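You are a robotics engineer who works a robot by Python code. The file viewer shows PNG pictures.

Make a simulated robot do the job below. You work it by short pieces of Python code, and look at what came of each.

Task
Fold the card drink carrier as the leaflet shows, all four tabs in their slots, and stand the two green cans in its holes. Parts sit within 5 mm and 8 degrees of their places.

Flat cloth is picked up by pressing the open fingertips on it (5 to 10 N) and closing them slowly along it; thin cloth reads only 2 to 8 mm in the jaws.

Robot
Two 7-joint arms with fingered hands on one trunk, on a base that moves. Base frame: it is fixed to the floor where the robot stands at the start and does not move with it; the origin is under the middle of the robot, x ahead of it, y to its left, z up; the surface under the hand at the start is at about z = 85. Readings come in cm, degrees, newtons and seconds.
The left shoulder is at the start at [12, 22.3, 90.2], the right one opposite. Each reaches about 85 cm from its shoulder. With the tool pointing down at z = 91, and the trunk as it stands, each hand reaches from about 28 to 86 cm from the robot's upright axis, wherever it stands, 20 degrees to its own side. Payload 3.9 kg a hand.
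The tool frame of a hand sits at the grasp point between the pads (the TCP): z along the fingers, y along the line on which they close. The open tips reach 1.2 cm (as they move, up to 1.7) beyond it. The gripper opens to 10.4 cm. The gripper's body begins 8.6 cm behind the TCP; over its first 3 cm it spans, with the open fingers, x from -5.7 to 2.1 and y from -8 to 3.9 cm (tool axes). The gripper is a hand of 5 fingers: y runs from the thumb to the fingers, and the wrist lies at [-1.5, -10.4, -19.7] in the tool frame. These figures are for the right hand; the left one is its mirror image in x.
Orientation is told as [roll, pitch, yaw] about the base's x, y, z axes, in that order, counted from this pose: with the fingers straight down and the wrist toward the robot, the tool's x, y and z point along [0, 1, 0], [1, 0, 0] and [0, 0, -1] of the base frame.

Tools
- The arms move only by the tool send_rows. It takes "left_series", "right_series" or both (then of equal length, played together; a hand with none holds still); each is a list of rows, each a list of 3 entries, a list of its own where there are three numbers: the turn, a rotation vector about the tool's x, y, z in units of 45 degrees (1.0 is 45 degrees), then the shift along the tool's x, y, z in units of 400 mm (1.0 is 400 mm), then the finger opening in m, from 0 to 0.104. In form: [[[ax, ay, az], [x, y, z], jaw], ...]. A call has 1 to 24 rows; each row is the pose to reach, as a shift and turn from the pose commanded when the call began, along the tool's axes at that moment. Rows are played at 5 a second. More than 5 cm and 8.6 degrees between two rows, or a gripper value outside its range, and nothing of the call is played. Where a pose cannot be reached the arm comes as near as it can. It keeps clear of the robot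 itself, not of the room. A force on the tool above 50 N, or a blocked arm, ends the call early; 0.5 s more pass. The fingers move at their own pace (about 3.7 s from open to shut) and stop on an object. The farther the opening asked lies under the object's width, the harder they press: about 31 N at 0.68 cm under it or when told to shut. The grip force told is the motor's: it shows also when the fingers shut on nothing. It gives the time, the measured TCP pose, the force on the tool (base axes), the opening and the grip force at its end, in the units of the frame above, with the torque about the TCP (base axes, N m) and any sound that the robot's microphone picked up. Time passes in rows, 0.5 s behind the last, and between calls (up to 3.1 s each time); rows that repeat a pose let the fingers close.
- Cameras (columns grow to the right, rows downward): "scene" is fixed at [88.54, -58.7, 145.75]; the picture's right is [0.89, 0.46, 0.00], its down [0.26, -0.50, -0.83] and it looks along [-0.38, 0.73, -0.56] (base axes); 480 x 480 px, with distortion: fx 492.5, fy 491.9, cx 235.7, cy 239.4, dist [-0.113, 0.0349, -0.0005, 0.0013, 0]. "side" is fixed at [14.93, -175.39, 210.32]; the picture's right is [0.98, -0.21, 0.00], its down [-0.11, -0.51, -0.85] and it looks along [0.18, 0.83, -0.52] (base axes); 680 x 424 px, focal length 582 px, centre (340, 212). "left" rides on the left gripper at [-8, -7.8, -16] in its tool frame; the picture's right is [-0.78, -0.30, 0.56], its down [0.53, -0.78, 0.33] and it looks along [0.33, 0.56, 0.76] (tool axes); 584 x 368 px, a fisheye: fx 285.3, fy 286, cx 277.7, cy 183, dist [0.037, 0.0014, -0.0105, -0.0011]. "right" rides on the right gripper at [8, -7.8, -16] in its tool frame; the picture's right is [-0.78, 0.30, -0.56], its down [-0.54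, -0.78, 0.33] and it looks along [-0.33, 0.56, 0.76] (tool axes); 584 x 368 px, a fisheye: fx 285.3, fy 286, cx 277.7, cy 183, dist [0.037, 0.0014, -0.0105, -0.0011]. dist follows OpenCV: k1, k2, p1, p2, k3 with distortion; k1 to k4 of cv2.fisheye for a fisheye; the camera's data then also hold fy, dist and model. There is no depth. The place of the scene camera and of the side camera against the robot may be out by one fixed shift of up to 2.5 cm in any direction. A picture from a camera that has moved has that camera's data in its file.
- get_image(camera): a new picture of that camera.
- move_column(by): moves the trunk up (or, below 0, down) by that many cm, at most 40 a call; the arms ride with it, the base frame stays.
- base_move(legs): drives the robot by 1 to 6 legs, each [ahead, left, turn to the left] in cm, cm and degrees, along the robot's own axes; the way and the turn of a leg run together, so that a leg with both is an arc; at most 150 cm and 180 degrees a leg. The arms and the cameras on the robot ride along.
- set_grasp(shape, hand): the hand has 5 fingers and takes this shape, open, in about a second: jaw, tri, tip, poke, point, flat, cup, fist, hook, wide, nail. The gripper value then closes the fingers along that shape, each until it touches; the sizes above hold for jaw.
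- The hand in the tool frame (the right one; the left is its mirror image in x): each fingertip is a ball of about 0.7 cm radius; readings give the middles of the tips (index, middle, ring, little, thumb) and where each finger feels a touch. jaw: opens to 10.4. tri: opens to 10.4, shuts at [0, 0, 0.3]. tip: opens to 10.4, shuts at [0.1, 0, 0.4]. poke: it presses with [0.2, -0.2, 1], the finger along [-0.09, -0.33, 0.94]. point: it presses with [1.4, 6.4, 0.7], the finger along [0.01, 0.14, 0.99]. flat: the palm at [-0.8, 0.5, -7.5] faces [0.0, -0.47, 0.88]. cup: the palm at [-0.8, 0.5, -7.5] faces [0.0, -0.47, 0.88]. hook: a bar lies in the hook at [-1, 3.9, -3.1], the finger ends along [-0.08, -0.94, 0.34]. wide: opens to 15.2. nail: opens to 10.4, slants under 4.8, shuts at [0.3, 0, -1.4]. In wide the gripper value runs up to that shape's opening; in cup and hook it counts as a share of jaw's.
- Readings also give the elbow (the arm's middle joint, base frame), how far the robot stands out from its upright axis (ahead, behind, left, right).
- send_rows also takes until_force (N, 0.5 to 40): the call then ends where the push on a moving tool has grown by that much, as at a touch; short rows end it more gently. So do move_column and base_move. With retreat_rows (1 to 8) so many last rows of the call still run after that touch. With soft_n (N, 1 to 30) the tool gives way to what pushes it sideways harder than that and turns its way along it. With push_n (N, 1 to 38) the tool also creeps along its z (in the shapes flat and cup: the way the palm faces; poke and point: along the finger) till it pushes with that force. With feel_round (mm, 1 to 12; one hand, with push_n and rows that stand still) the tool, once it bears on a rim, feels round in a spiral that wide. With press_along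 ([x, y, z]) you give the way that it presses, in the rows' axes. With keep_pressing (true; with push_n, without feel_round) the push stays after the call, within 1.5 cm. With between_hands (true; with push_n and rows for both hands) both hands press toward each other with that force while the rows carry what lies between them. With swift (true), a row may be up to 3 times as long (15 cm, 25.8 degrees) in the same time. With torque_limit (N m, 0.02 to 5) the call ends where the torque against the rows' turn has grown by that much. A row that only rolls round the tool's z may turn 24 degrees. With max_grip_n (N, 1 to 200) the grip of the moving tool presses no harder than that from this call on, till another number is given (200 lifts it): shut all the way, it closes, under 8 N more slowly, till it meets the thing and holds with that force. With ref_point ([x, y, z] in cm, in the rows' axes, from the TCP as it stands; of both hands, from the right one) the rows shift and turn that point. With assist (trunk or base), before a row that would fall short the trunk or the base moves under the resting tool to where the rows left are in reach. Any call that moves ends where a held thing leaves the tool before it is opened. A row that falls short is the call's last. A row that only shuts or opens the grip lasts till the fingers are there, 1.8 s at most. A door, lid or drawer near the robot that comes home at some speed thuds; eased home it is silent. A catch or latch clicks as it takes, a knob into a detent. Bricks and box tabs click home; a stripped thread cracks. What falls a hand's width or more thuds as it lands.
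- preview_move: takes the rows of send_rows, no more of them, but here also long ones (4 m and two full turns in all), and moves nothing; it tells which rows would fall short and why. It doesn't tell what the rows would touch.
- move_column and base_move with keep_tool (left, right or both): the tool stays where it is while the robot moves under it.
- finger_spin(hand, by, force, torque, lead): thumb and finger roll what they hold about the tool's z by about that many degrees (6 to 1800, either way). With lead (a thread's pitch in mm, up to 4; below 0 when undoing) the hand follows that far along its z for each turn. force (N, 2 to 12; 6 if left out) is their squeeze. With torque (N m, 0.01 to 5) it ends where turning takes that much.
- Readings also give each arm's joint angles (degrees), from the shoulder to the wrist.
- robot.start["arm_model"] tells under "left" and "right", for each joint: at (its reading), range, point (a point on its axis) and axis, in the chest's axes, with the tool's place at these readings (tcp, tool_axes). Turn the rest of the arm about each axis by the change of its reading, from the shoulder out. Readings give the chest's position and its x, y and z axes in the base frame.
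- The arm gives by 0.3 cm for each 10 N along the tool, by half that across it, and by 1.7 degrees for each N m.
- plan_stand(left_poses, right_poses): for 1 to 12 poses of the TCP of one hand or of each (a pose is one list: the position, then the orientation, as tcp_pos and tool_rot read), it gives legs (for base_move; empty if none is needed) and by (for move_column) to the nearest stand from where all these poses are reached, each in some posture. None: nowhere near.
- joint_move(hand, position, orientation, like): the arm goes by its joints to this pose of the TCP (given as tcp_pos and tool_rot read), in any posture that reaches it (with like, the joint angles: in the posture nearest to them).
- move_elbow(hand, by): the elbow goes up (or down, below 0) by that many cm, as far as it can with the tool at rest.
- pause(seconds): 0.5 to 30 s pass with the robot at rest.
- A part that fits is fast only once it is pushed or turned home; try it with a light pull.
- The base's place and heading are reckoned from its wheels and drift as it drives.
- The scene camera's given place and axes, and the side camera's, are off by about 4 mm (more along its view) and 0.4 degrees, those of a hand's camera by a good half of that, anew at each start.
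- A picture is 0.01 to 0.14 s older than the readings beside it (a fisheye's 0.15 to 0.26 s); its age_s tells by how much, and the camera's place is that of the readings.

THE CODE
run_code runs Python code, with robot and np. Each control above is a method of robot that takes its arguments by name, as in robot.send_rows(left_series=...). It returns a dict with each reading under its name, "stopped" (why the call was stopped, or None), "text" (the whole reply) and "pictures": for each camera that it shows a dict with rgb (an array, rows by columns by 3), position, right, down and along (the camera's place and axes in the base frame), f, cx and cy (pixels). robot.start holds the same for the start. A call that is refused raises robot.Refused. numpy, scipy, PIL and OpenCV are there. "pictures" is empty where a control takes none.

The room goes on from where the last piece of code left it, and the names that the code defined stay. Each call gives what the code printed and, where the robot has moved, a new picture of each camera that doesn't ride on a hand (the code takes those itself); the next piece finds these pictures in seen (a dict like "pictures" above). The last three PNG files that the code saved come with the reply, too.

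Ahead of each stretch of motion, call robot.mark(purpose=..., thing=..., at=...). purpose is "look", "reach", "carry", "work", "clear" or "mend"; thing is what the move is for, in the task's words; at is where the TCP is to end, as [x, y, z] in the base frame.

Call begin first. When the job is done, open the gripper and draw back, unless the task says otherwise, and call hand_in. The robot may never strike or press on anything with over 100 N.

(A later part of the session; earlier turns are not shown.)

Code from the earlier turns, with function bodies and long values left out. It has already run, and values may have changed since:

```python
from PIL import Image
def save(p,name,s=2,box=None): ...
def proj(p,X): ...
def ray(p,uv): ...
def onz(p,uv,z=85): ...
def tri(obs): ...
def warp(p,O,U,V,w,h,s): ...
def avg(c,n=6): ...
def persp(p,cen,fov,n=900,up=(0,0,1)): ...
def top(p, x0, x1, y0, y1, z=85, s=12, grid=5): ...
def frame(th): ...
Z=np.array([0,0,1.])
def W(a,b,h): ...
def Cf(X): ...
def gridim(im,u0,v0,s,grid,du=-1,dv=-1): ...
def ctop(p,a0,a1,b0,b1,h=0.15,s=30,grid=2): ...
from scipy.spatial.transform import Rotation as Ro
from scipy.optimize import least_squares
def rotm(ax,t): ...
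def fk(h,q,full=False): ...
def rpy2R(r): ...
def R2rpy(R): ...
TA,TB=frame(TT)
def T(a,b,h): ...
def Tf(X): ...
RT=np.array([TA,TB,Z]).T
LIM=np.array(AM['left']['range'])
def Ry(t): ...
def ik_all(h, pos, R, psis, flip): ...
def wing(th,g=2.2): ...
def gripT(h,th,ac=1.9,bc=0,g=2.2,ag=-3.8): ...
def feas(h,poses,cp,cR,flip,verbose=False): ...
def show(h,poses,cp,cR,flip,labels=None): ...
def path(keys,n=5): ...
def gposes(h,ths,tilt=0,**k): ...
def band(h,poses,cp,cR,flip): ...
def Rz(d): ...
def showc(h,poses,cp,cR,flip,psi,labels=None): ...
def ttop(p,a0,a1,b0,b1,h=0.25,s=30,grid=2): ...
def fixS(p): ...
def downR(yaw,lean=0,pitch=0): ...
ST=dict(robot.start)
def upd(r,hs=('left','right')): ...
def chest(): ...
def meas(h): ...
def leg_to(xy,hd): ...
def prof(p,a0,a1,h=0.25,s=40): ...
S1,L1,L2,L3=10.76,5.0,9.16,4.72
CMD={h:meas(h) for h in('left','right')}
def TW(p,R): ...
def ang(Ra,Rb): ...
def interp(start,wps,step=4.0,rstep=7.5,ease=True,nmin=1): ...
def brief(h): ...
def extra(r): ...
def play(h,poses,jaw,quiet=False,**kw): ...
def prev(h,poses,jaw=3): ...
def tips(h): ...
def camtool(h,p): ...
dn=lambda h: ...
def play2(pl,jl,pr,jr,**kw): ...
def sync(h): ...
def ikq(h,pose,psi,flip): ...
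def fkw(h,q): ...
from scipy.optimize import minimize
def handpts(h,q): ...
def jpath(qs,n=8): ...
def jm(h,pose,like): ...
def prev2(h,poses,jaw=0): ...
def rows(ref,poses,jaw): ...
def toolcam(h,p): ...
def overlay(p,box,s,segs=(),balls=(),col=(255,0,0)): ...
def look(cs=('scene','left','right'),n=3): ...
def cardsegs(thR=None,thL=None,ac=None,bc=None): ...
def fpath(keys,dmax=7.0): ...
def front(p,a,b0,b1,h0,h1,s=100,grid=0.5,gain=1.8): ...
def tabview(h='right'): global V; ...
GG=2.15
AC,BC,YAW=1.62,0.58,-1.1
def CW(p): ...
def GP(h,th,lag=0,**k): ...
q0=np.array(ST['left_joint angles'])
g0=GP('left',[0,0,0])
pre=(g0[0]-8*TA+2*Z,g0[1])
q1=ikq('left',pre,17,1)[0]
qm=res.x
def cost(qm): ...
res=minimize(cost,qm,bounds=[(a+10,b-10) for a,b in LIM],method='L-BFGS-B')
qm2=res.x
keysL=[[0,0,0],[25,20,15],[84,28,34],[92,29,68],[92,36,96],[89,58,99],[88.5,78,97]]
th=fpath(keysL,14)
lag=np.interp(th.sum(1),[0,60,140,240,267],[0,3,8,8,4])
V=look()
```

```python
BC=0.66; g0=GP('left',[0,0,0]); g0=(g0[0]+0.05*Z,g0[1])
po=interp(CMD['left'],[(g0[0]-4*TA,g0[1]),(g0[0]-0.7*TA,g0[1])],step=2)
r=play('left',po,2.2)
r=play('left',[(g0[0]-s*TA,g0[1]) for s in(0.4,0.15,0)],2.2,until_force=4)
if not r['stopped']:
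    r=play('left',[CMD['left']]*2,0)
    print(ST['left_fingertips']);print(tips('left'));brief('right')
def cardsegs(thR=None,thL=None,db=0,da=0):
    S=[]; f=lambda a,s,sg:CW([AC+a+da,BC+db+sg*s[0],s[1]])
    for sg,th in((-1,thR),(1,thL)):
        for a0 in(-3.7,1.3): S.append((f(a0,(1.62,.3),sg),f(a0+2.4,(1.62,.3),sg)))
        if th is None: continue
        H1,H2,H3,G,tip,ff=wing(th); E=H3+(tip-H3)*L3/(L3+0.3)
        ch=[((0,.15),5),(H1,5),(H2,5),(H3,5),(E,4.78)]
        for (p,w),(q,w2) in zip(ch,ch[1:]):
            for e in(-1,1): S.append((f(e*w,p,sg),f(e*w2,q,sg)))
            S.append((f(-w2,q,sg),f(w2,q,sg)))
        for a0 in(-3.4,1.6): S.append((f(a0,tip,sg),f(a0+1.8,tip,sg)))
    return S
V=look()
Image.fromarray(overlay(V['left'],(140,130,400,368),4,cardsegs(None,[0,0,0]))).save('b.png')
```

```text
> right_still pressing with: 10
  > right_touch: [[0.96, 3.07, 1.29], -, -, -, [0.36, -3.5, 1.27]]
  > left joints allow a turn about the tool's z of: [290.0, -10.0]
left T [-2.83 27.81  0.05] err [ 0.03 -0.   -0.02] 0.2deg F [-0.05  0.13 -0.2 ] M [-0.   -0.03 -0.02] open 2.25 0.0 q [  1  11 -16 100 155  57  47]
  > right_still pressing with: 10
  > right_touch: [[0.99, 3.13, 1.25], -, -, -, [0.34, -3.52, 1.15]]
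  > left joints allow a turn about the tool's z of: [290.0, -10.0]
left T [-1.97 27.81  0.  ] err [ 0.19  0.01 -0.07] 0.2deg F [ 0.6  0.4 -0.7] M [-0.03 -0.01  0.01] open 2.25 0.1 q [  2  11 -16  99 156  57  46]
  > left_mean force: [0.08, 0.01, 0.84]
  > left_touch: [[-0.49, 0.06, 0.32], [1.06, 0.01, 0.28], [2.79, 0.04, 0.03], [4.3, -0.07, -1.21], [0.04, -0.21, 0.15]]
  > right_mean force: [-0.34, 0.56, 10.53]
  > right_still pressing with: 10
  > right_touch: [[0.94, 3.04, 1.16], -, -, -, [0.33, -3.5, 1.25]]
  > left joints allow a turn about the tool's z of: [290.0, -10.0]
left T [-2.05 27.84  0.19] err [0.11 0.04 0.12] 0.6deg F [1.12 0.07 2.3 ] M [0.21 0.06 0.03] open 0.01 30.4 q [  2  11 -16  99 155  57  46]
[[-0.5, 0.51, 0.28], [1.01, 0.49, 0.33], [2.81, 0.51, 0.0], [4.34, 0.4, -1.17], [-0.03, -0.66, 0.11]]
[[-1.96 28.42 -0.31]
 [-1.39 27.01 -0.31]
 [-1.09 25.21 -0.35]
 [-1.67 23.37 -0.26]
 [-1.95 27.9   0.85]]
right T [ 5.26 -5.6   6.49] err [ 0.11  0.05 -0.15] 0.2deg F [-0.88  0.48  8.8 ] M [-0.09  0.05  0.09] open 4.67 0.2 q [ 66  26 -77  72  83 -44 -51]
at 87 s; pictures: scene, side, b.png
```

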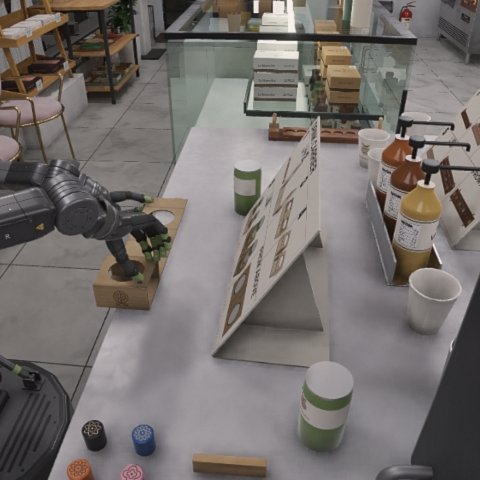

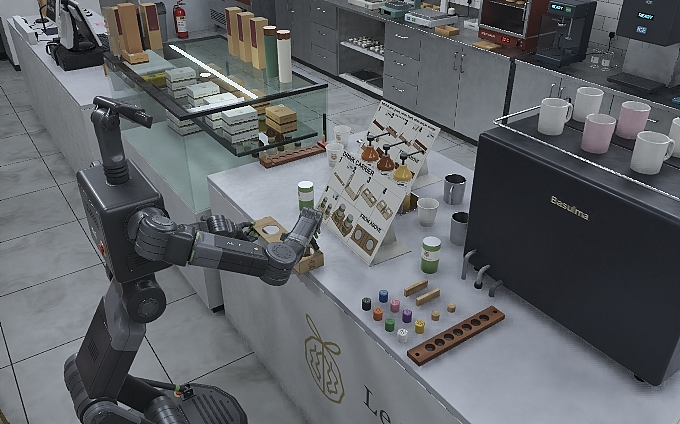

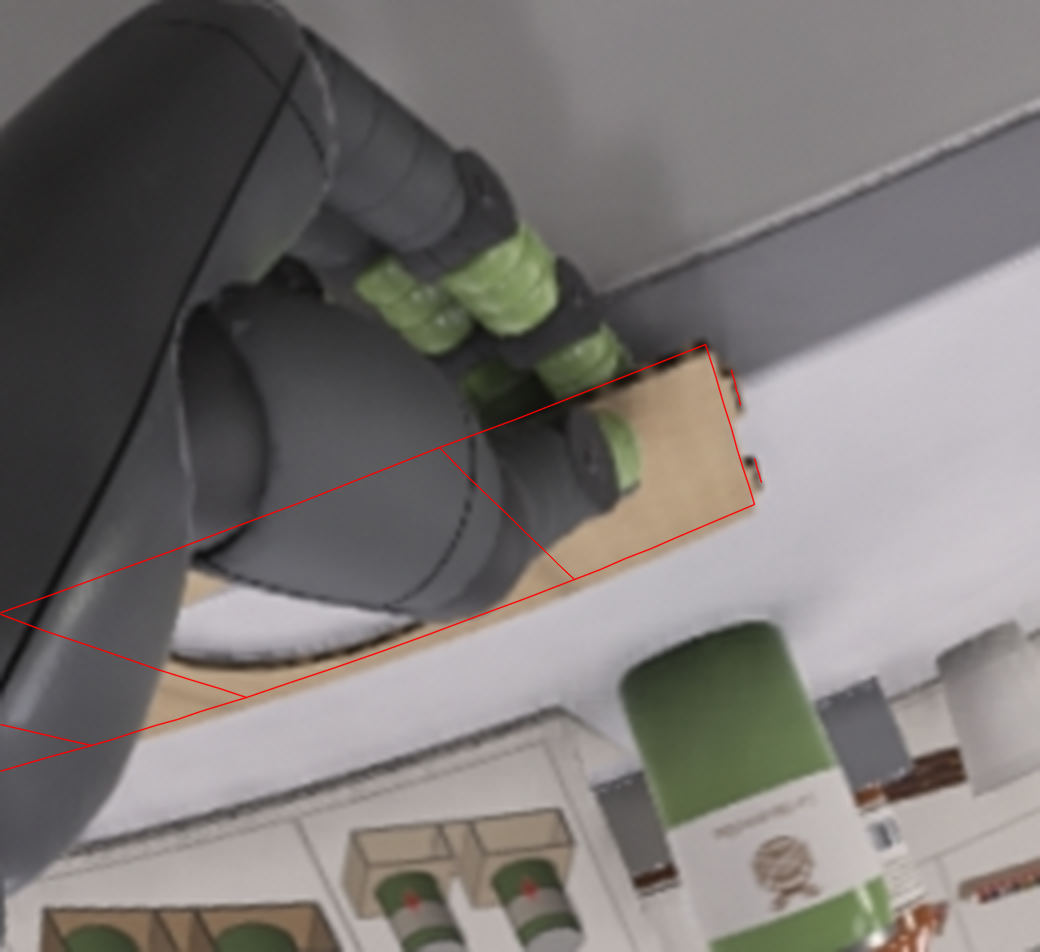

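```python
robot.mark(purpose='work',thing='left end of the card drink carrier',at=GP('left',[90,90,90])[0].tolist())
th=np.vstack([[1,0.6,0.4],[3,2,1.5],fpath([[3,2,1.5],[25,20,15],[80,28,32]],6.3)]); lag=np.interp(th.sum(1),[0,60,140],[0,4,8]); print(len(th))
r=play('left',[GP('left',t,l) for t,l in zip(th,lag)],0); brief('right'); print(ST['left_fingertips'])
V=look()
Image.fromarray(overlay(V['scene'],(40,130,240,330),5,cardsegs(None,th[-1],db=-0.2))).save('a.png')
Image.fromarray(overlay(V['left'],(100,130,400,368),4,cardsegs(None,th[-1]))).save('b.png')
Image.fromarray(overlay(V['right'],(60,0,460,300),3,cardsegs([90,90,90],th[-1]))).save('c.png')
```

```text
24
  > left_touch: [[-0.73, 0.24, 0.39], [1.0, -0.03, 0.27], [2.53, -0.44, 0.02], -, [-0.07, -0.12, 0.21]]
  > right_still pressing with: 10
  > right_touch: [[1.02, 3.2, 1.19], -, -, -, [0.35, -3.44, 1.22]]
  > left joints allow a turn about the tool's z of: [330.0, -130.0]
left T [-2.75  7.93 15.  ] err [-0.21 -0.03 -0.28] 0.4deg F [ 0.3  1.5 -2.1] M [-0.09  0.02  0.02] open 0.01 30.9 q [ 20  19 -59  78  67  75 -13]
right T [ 5.31 -5.7   6.59] err [ 0.16 -0.05 -0.05] 0.5deg F [-1.35 -0.63 10.1 ] M [0.05 0.06 0.06] open 4.55 0.0 q [ 66  26 -76  72  83 -44 -51]
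[[-0.52, 0.72, 0.34], [1.04, 0.42, 0.16], [2.69, 0.04, -0.13], [4.18, 0.19, -1.32], [-0.14, -0.63, 0.26]]
at 93 s; pictures: scene, side, a.png, b.png, c.png
```

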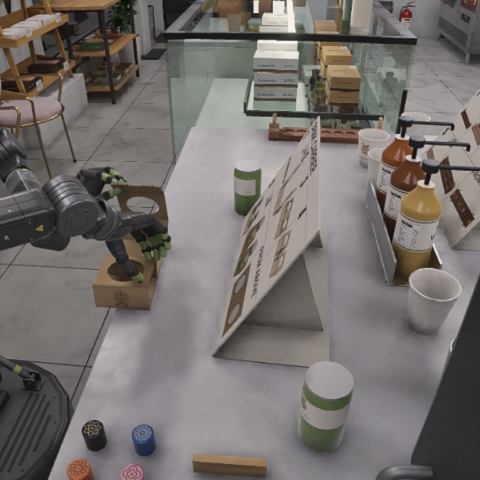

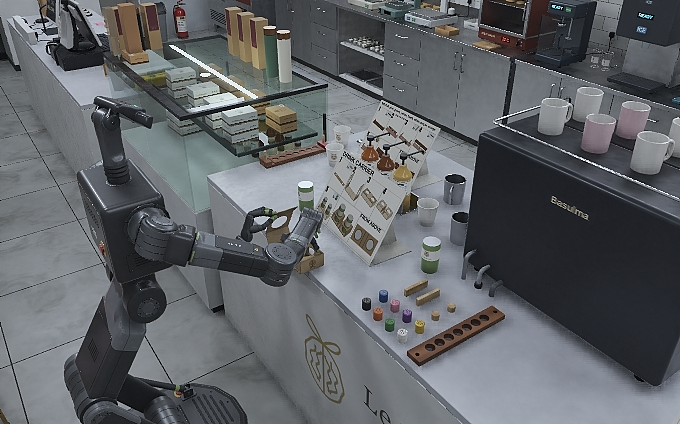

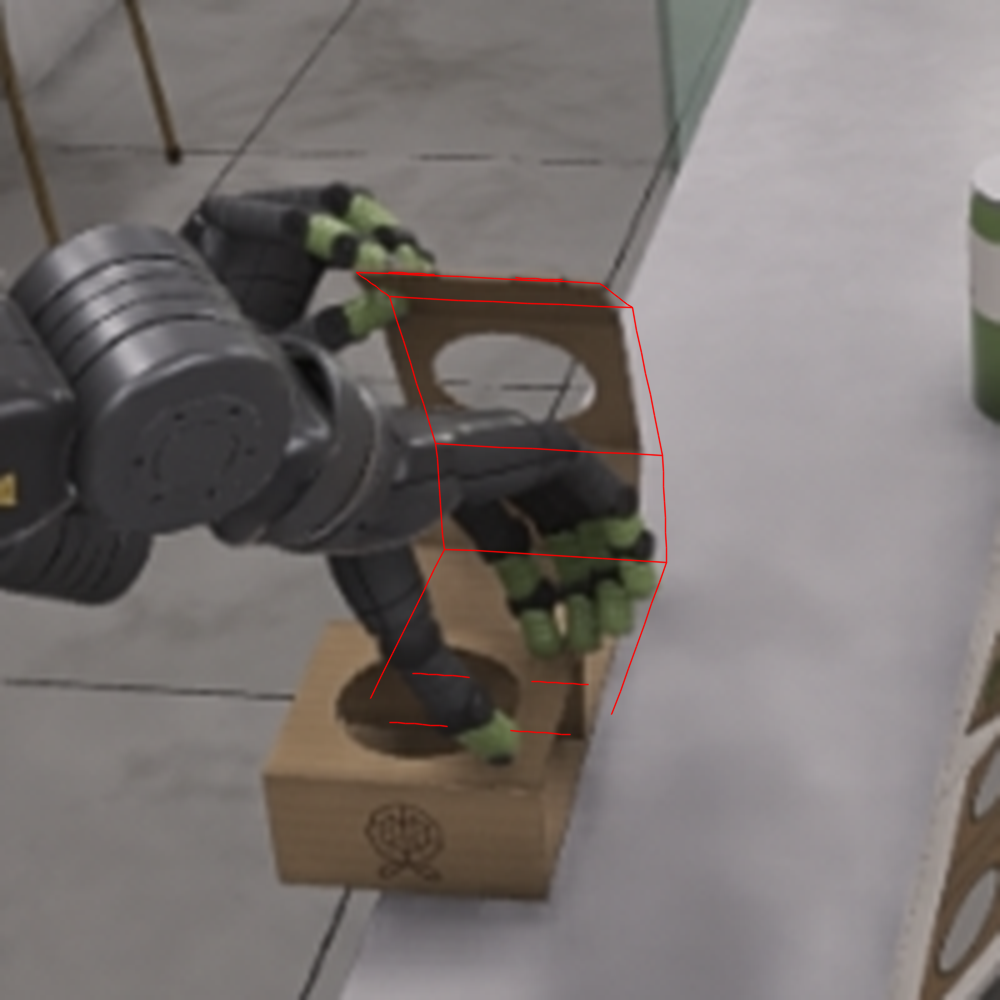

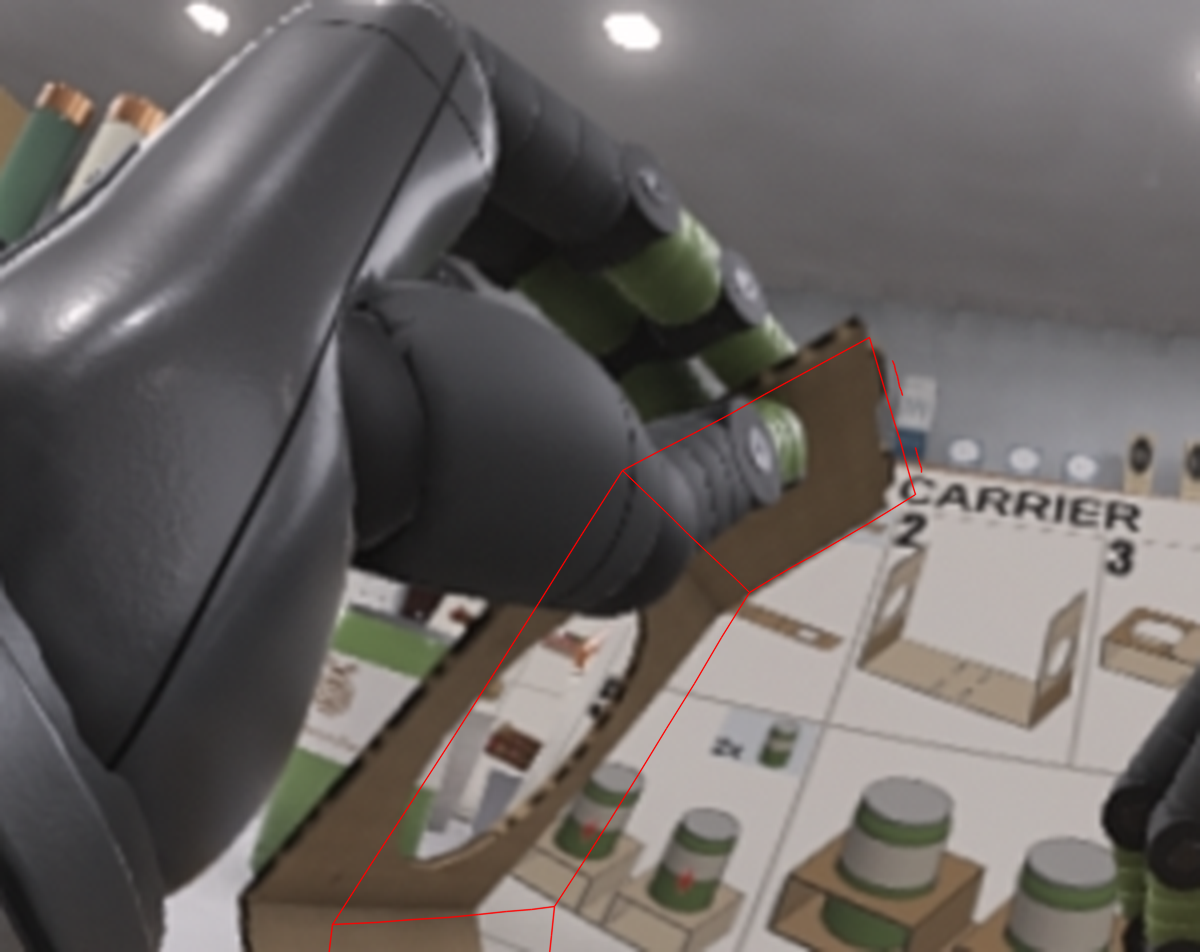

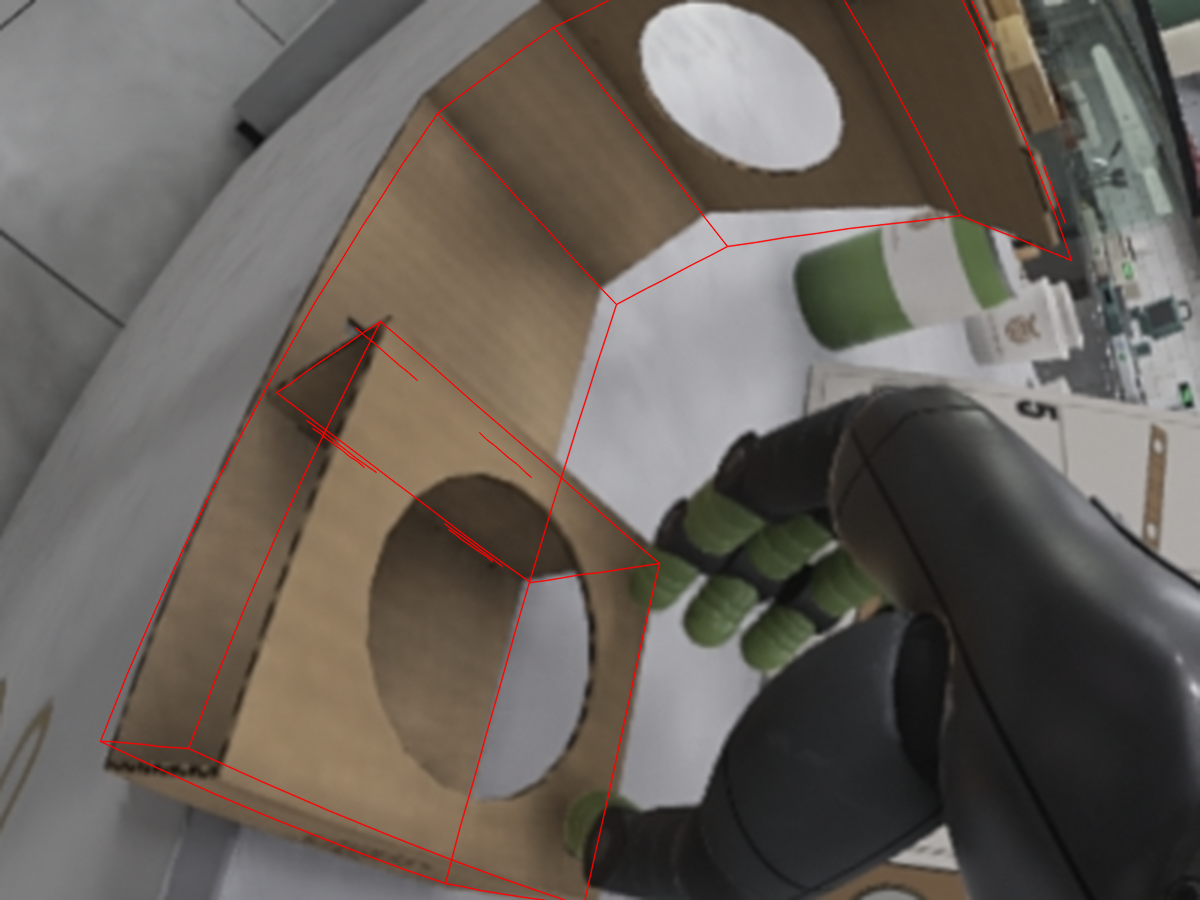

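```python
def mpt(x,name):
    ac,bc,yaw=x[:3]; sg=1 if name[0]=='L' else -1; th=x[3:6] if sg==1 else [90+x[6],90-x[6],90+x[6]]
    H1,H2,H3,G,tip,ff=wing(th); E=H3+(tip-H3)*L3/(L3+0.3)
    s,w={'1':(H1,5),'2':(H2,5),'3':(H3,5),'E':(E,4.78)}[name[1]]; a=-w if name[2]=='n' else w
    return T(*(np.array([ac,bc,0])+Rz(yaw)@np.array([a,sg*s[0],s[1]])))
def fit(obs,x0):
    f=lambda x:np.concatenate([proj(p,mpt(x,n))-uv for p,n,uv in obs]+[0.02*(x-x0)])
    r=least_squares(f,x0); print(r.x,'rms',np.sqrt(np.mean(r.fun**2))); return r.x
px=lambda box,s,u,v:np.array([u/s+box[0]-.5,v/s+box[1]-.5])
obs=[(V['right'],n,px((60,0),3,*uv)) for n,uv in [('L1n',(424,97)),('L1f',(600,287)),('L2f',(705,212)),('L3f',(927,207)),('LEf',(1060,245)),('R1n',(107,766)),('R2n',(217,772)),('R3n',(383,322))]]
obs+=[(V['left'],n,px((100,130),4,*uv)) for n,uv in [('L2n',(245,900)),('L2f',(478,908)),('L3f',(722,607)),('LEn',(855,318)),('LEf',(888,508))]]
x=fit(obs,np.array([AC,BC,YAW,80,28,32,2]))
p=Rz(-x[2])@(Tf(meas('left')[0])-[x[0],x[1],0]); H1,H2,H3,G,tip,f=wing(x[3:6]); d=np.array([np.cos(f),np.sin(f)])
print('tcp in card',p,'g',(p[1:]-H3)@d,'n',np.cross(d,p[1:]-H3))
```

```text
[ 1.5   0.74  2.23 67.47 48.7  14.7   0.85] rms 2.2512822988751644
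tcp in card [-3.97  7.35 15.  ] g 2.361078766811602 n -0.3436259631532782
at 93 s; pictures: none, as the robot has not moved
```

```python
def blend(h,po,ref,n=6):
    dp=CMD[h][0]-ref[0]; dr=Ro.from_matrix(CMD[h][1]@ref[1].T).as_rotvec(); print('blend',dp@RT,np.degrees(dr)@RT)
    return [(p+dp*max(0,1-(i+1)/n),Ro.from_rotvec(dr*max(0,1-(i+1)/n)).as_matrix()@R) for i,(p,R) in enumerate(po)]
AC,BC,YAW,AG,GG=1.5,0.72,1.6,-4.1,2.25
th=fpath([[80,28,32],[90,30,68],[91,37,96],[89,58,98]],6.3); lag=np.interp(th.sum(1),[140,190,245],[8,12,10])
po=blend('left',[GP('left',t,l) for t,l in zip(th,lag)],GP('left',[80,28,32],8))
t=prev2('left',po+[GP('left',[88.5,78,97],10),GP('left',[90,90,90],10)]); print(t)
if 'every' in t:
    r=play('left',po,0); brief('right'); print(ST['left_fingertips'])
    V=look()
    Image.fromarray(overlay(V['scene'],(40,130,240,330),5,cardsegs(None,th[-1],db=-0.2))).save('a.png')
    Image.fromarray(overlay(V['left'],(160,110,480,368),4,cardsegs([90,90,90],th[-1]))).save('b.png')
    Image.fromarray(overlay(V['right'],(60,0,460,300),3,cardsegs([90,90,90],th[-1]))).save('c.png')
```

```text
blend [ 0.26  0.22 -0.06] [ 0.   0.  -2.7]
every row is in reach
  > left_touch: [[-0.71, 0.22, 0.43], [1.09, -0.13, 0.25], [2.25, -0.53, 0.01], -, [-0.03, -0.27, 0.26]]
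  > right_still pressing with: 10
  > right_touch: [[0.95, 3.21, 1.24], -, -, -, [0.45, -3.4, 1.19]]
  > left joints allow a turn about the tool's z of: [190.0, -110.0]
left T [-2.74  2.71  8.3 ] err [-0.09  0.01  0.17] 0.2deg F [-1.34  1.97 -1.3 ] M [-0.08  0.02 -0.09] open 0.01 31.0 q [  4  10 -23 104  44 -25 -98]
right T [ 5.35 -5.74  6.59] err [ 0.2  -0.09 -0.05] 0.1deg F [0.15 0.37 9.6 ] M [-0.2   0.04 -0.01] open 4.54 0.1 q [ 66  26 -77  72  83 -44 -51]
[[-0.52, 0.72, 0.34], [1.08, 0.42, 0.26], [2.7, -0.14, -0.21], [4.18, 0.19, -1.32], [-0.14, -0.63, 0.26]]
at 97 s; pictures: scene, side, a.png, b.png, c.png
```

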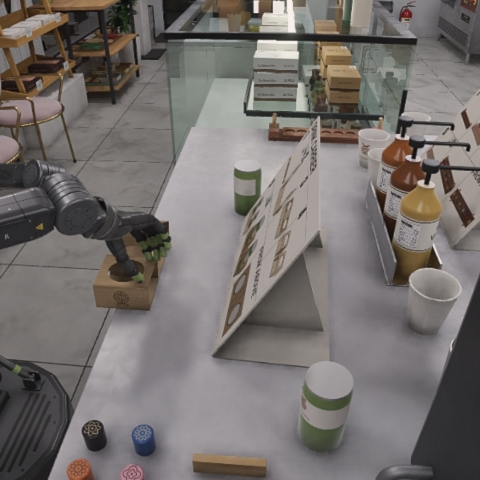

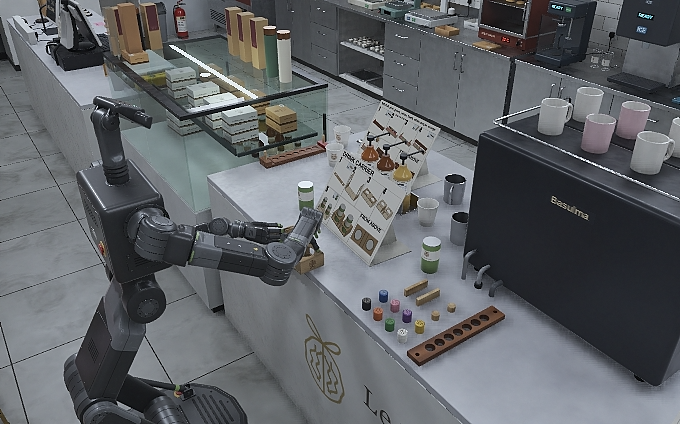

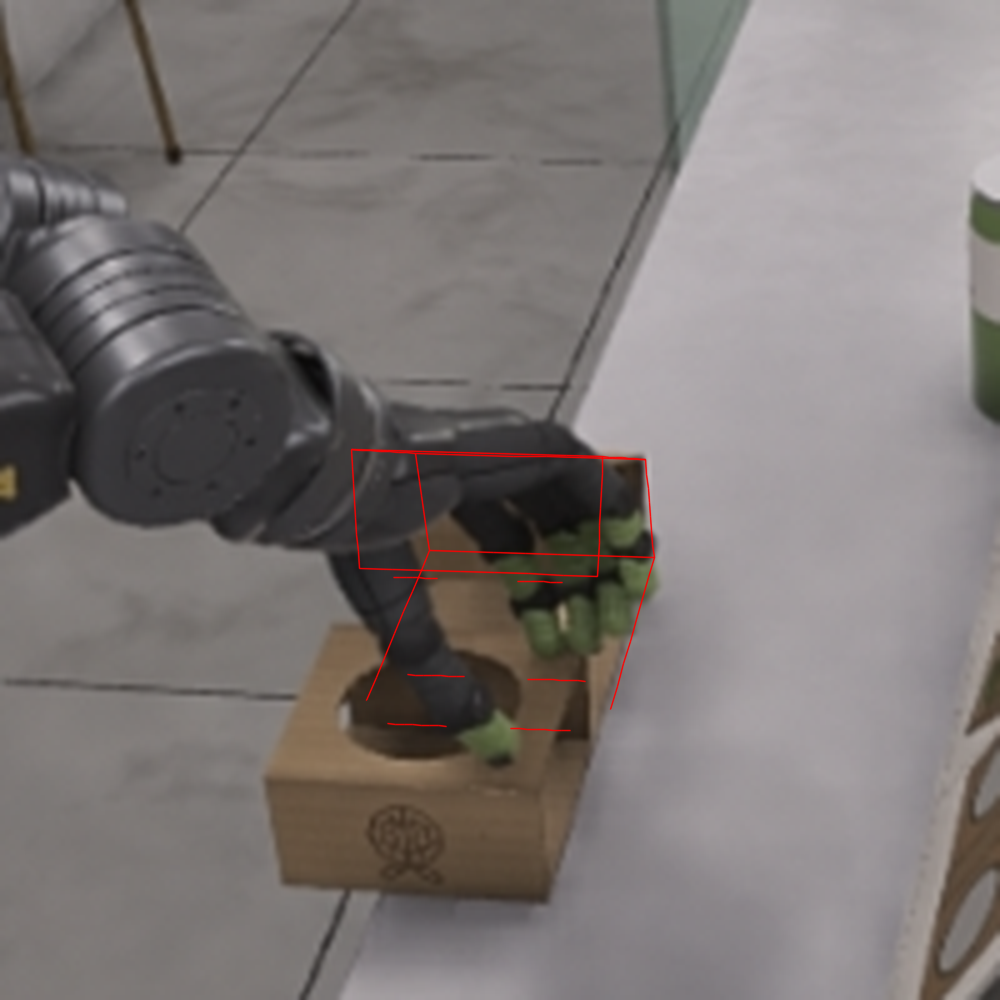

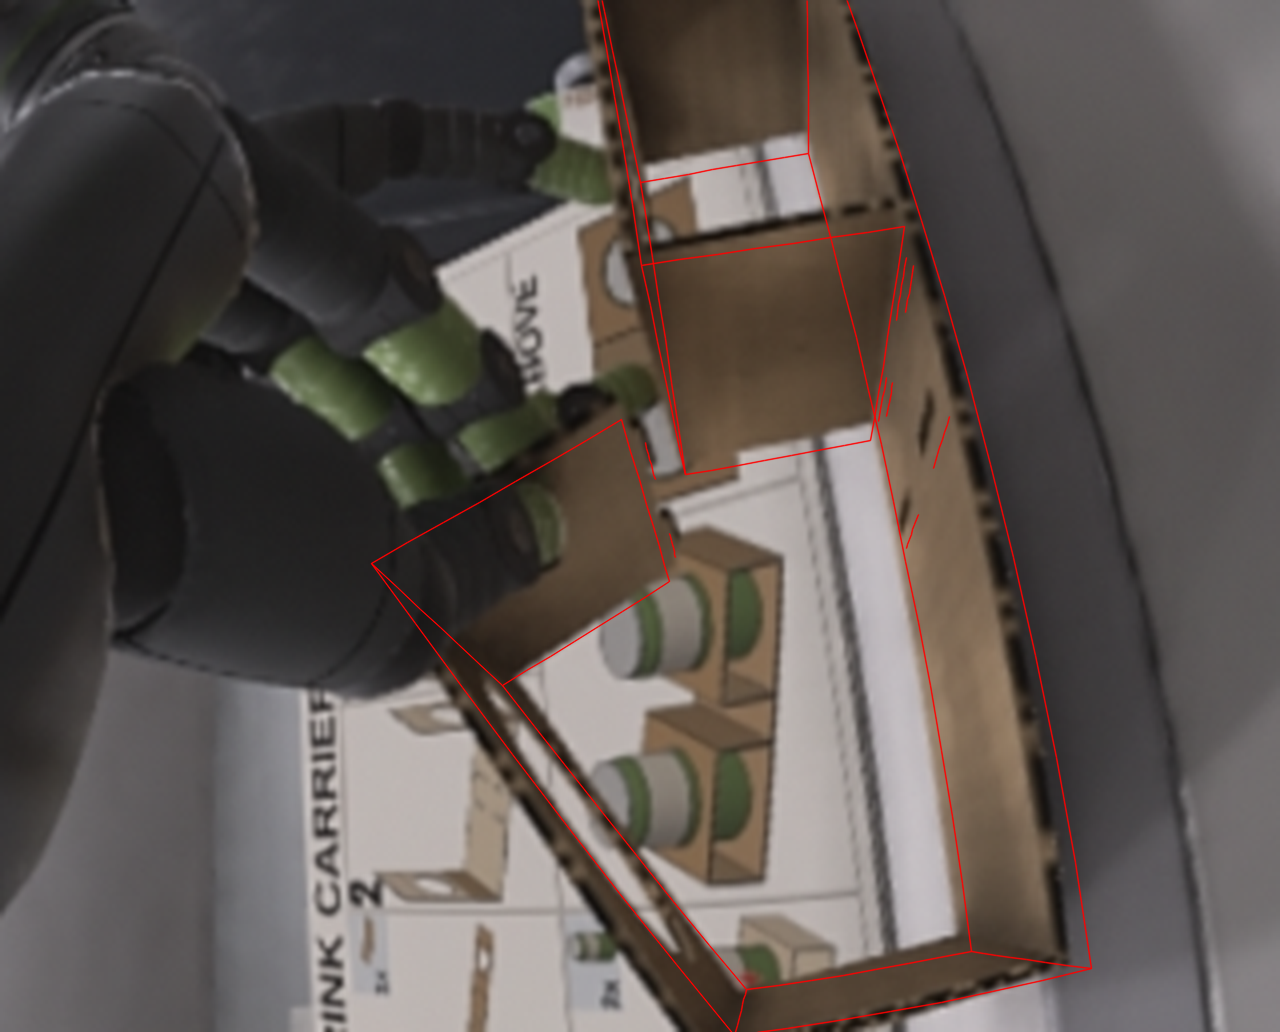

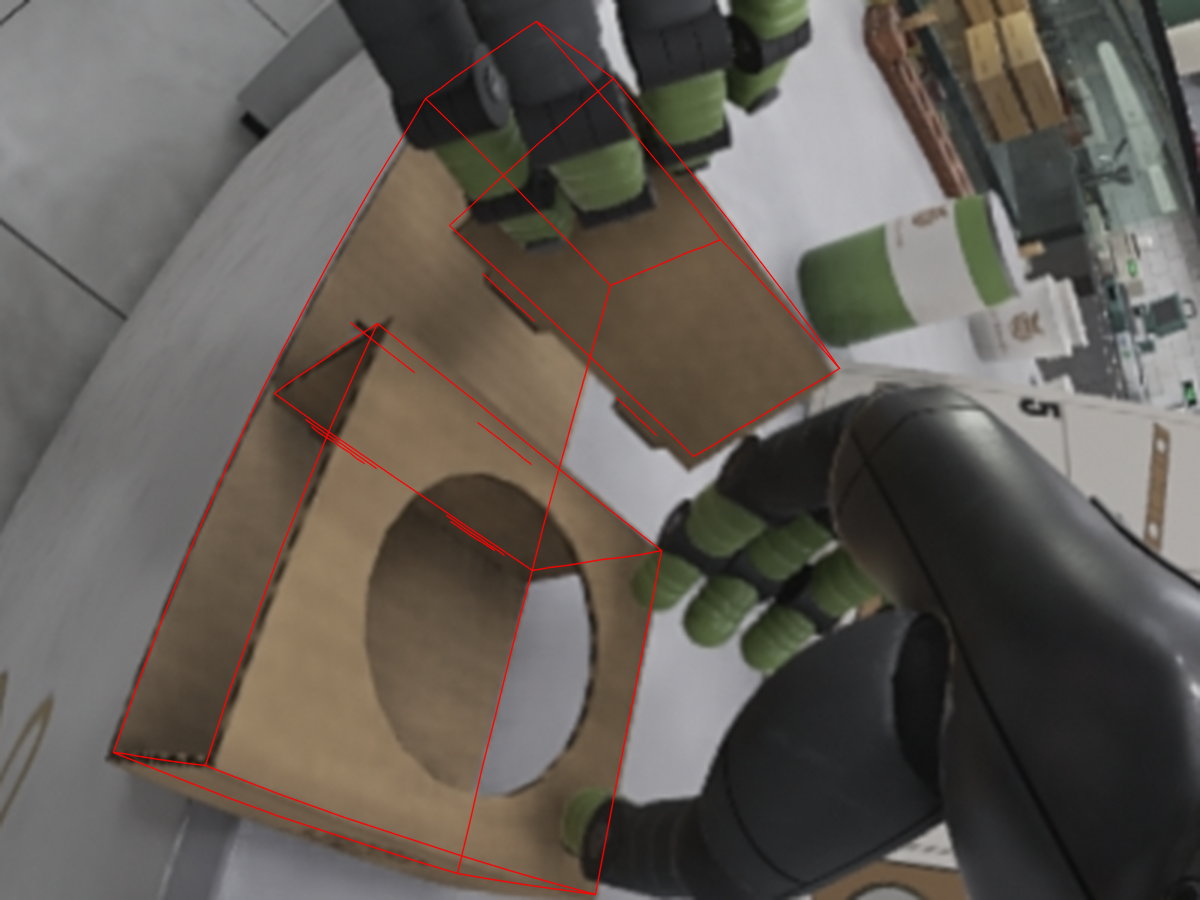

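```python
def front(p,a,b0,b1,h0,h1,s=100,grid=0.5,gain=1.8):
    im=warp(p,CW([a,b1,h1]),-Rz(YAW)@TB,-Z,b1-b0,h1-h0,s).astype(float)
    im=np.clip(im*gain,0,255).astype(np.uint8).copy()
    return gridim(im,b1,h1,s,grid) if grid else im
Image.fromarray(front(V['left'],AC-5,-12,13,-1,12,58,1)).save('b.png')
```

```text
at 97 s; pictures: b.png
```

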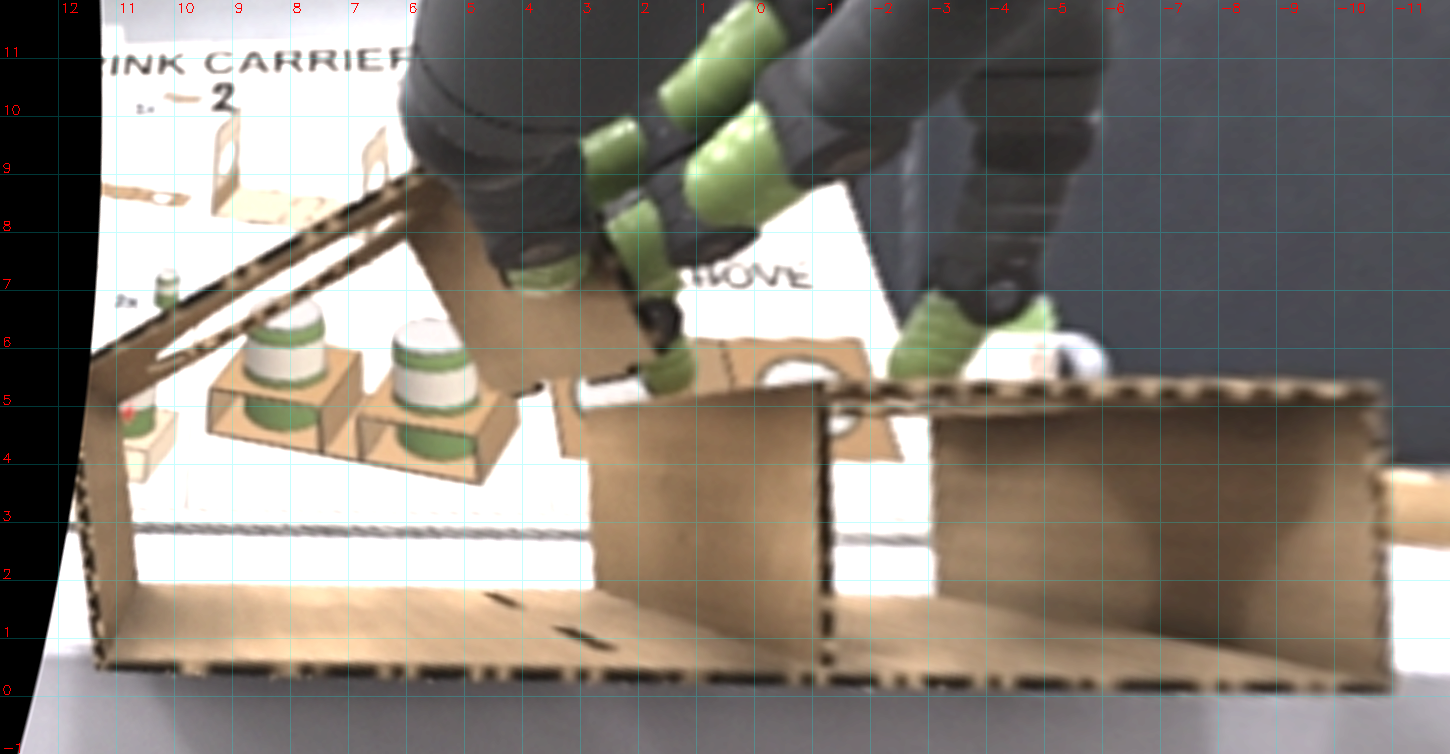

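```python
def HP(b,h,phi):  # left TCP by place and roll
    R=GP('left',[phi,0,0])[1]; return CW([AC+AG,b,h]),R
c0=Rz(-YAW)@(Tf(CMD['left'][0])-[AC,BC,0])+[AC,BC,0]; print(c0)
po=interp(CMD['left'],[HP(2.35,6.3,268),HP(2.3,4.4,277)],step=0.6,rstep=3.5)
r=play('left',po,0,until_force=6); brief('right'); print(ST['left_fingertips'])
def tabviewL():
    global V
    V=look(n=5); b0,b1=(-1.5,5.5); h='left'
    Image.fromarray(np.hstack([front(V[h],AC-2.7,b0,b1,-1,4),front(V[h],AC+2.3,b0,b1,-1,4)])).save('a.png')
    Image.fromarray(front(V[h],AC-5.2,-12,13,-1,9,58,1)).save('b.png')
    save(V['right'],'c.png',4,(100,0,340,220))
tabviewL()
```

```text
[-2.6   2.81  8.13]
  > left_touch: [[-0.72, 0.19, 0.37], [1.01, -0.01, 0.3], [2.3, -0.37, -0.01], -, [0.03, -0.22, 0.2]]
  > right_still pressing with: 10
  > right_touch: [[0.98, 3.05, 1.25], -, -, -, [0.33, -3.49, 1.19]]
  > left joints allow a turn about the tool's z of: [180.0, -80.0]
left T [-2.66  2.01  4.7 ] err [-0.01 -0.18  0.3 ] 0.2deg F [-0.78  2.28  3.3 ] M [-0.19  0.01 -0.03] open 0.01 31.1 q [  8  10 -31 102  15 -35 -85]
right T [ 5.22 -5.58  6.6 ] err [ 0.08  0.08 -0.04] 0.2deg F [-0.68  0.72  9.7 ] M [-0.12  0.03 -0.01] open 4.61 0.1 q [ 66  26 -77  72  83 -44 -51]
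[[-0.78, 0.58, 0.41], [0.97, 0.4, 0.26], [2.71, 0.01, -0.13], [4.18, 0.19, -1.32], [-0.14, -0.63, 0.26]]
at 99 s; pictures: scene, side, a.png, b.png, c.png
```

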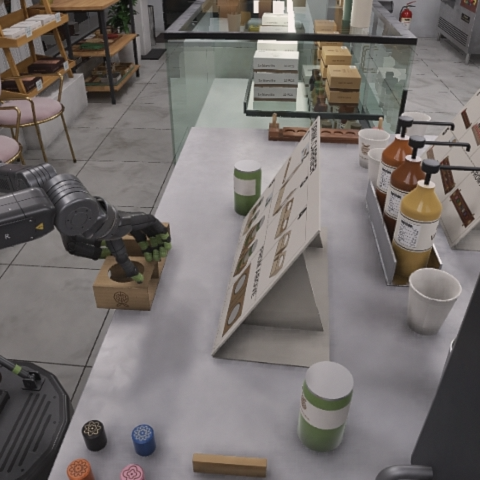

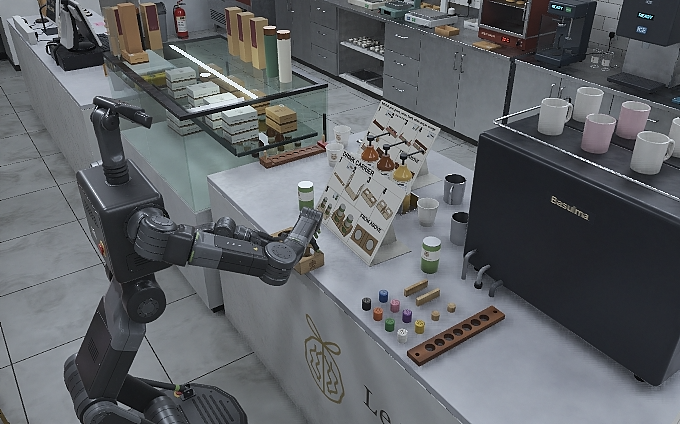

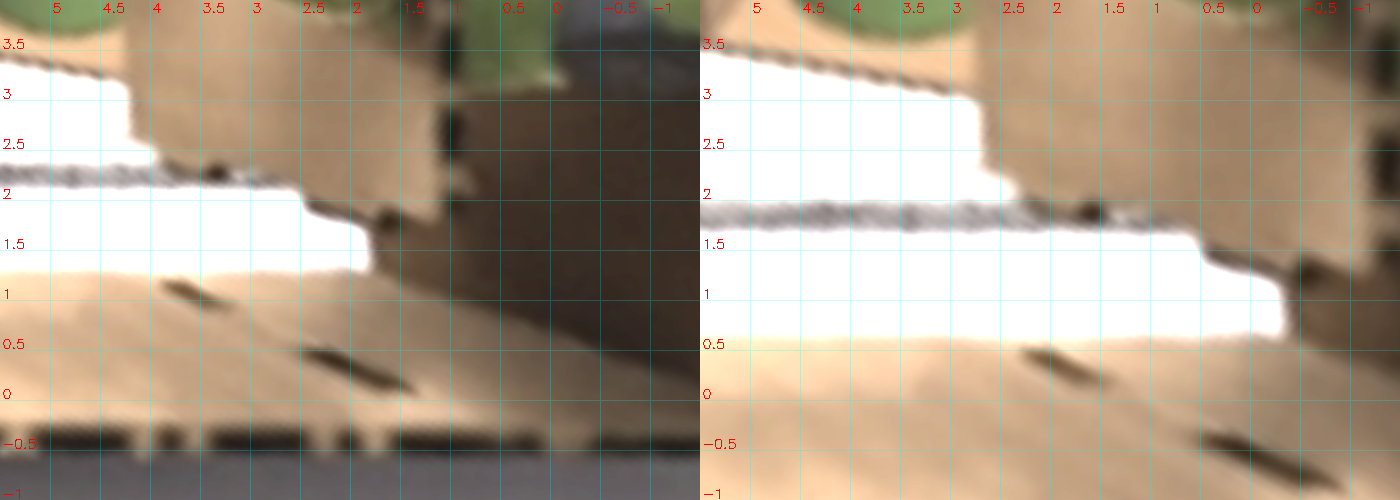

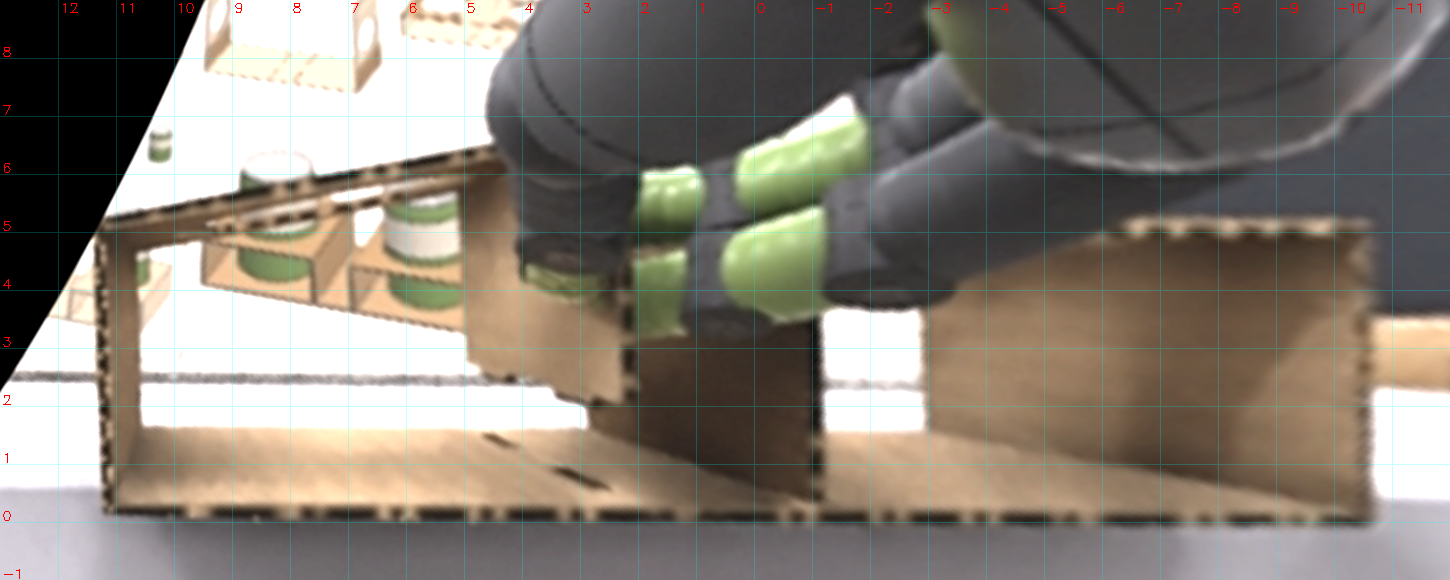

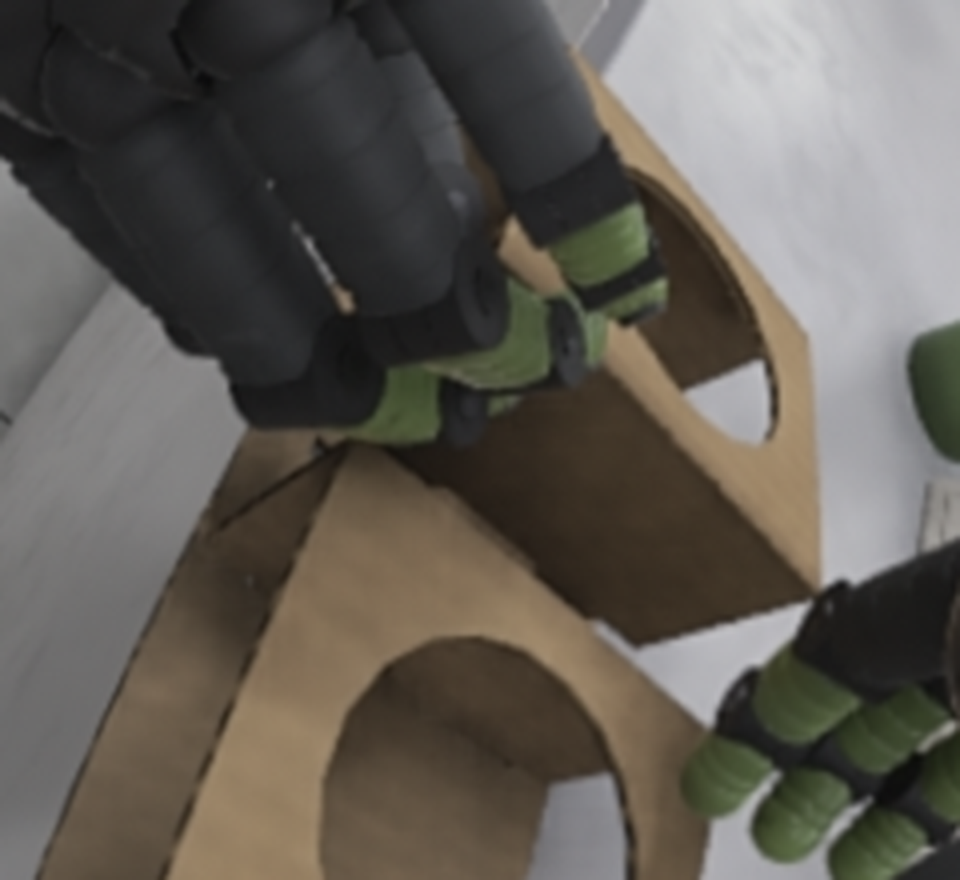

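```python
cor=T(-3.65,-0.95,5.3)
ims=[]
for c,fov in(('right',26),('scene',6)):
    ims.append(np.clip(persp(V[c],proj(V[c],cor+[0,0,0.5]),fov,720)*1.7,0,255).astype(np.uint8))
    print(c,Tf(V[c]['position']),np.linalg.norm(V[c]['position']-cor)*np.tan(np.radians(fov/2))*2)
Image.fromarray(np.hstack(ims)).save('a.png')
```

```text
right [ -8.97 -11.55  18.6 ] 8.228340151500765
scene [ 27.63 -75.29  60.85] 10.26490813202483
at 99 s; pictures: a.png
```

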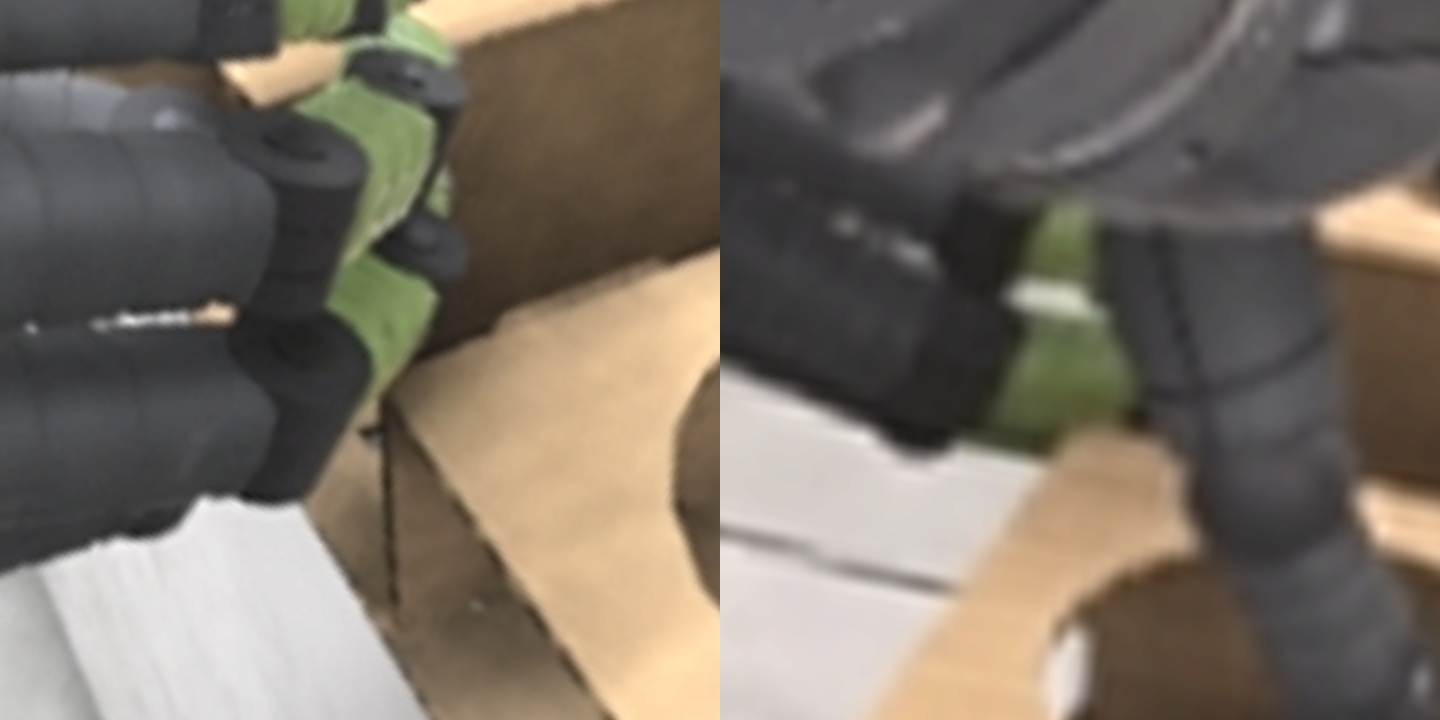

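```python
def HP2(b,h,phi,yw):
    p,R=HP(b,h,phi); return p,Rz(yw)@R
r=play('left',[HP2(2.4,4.55,275,-2),HP2(2.52,4.55,273,-4),HP2(2.52,4.45,273,-4)],0)
r=play('left',[HP2(2.52,h,273,-4) for h in(4.2,3.95,3.7,3.5,3.35)],0,until_force=7); brief('right'); print(ST['left_fingertips'])
tabviewL()
```

```text
> left_touch: [[-0.73, 0.22, 0.44], [1.02, 0.05, 0.26], [2.37, -0.19, 0.01], -, [-0.02, -0.12, 0.24]]
  > right_still pressing with: 10
  > right_touch: [[1.02, 3.18, 1.18], -, -, -, [0.34, -3.46, 1.2]]
  > left joints allow a turn about the tool's z of: [220.0, -110.0]
left T [-2.7   2.32  4.47] err [-0.05 -0.08  0.02] 0.1deg F [-0.16 -1.67  0.5 ] M [ 0.02 -0.05  0.  ] open 0.01 30.4 q [ 11  16 -34 101  26 -29 -86]
  > left_touch: [[-0.68, 0.2, 0.39], [0.95, 0.09, 0.25], [2.46, -0.23, 0.05], -, [0.04, -0.07, 0.17]]
  > right_still pressing with: 10
  > right_touch: [[1.02, 3.17, 1.19], -, -, -, [0.38, -3.49, 1.29]]
  > left joints allow a turn about the tool's z of: [220.0, -110.0]
left T [-2.7   2.42  3.31] err [-0.05  0.01 -0.04] 0.3deg F [ 2.09 -0.44  1.4 ] M [-0.04 -0.07 -0.07] open 0.01 30.5 q [ 10  17 -35 100  26 -27 -87]
right T [ 5.22 -5.58  6.58] err [ 0.08  0.08 -0.06] 0.2deg F [-0.62  0.59  9.7 ] M [-0.2   0.03 -0.02] open 4.62 0.1 q [ 66  26 -77  72  82 -44 -51]
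[[-0.78, 0.58, 0.41], [1.02, 0.56, 0.33], [2.69, 0.22, -0.16], [4.18, 0.19, -1.32], [-0.06, -0.55, 0.15]]
at 101 s; pictures: scene, side, a.png, b.png, c.png
```

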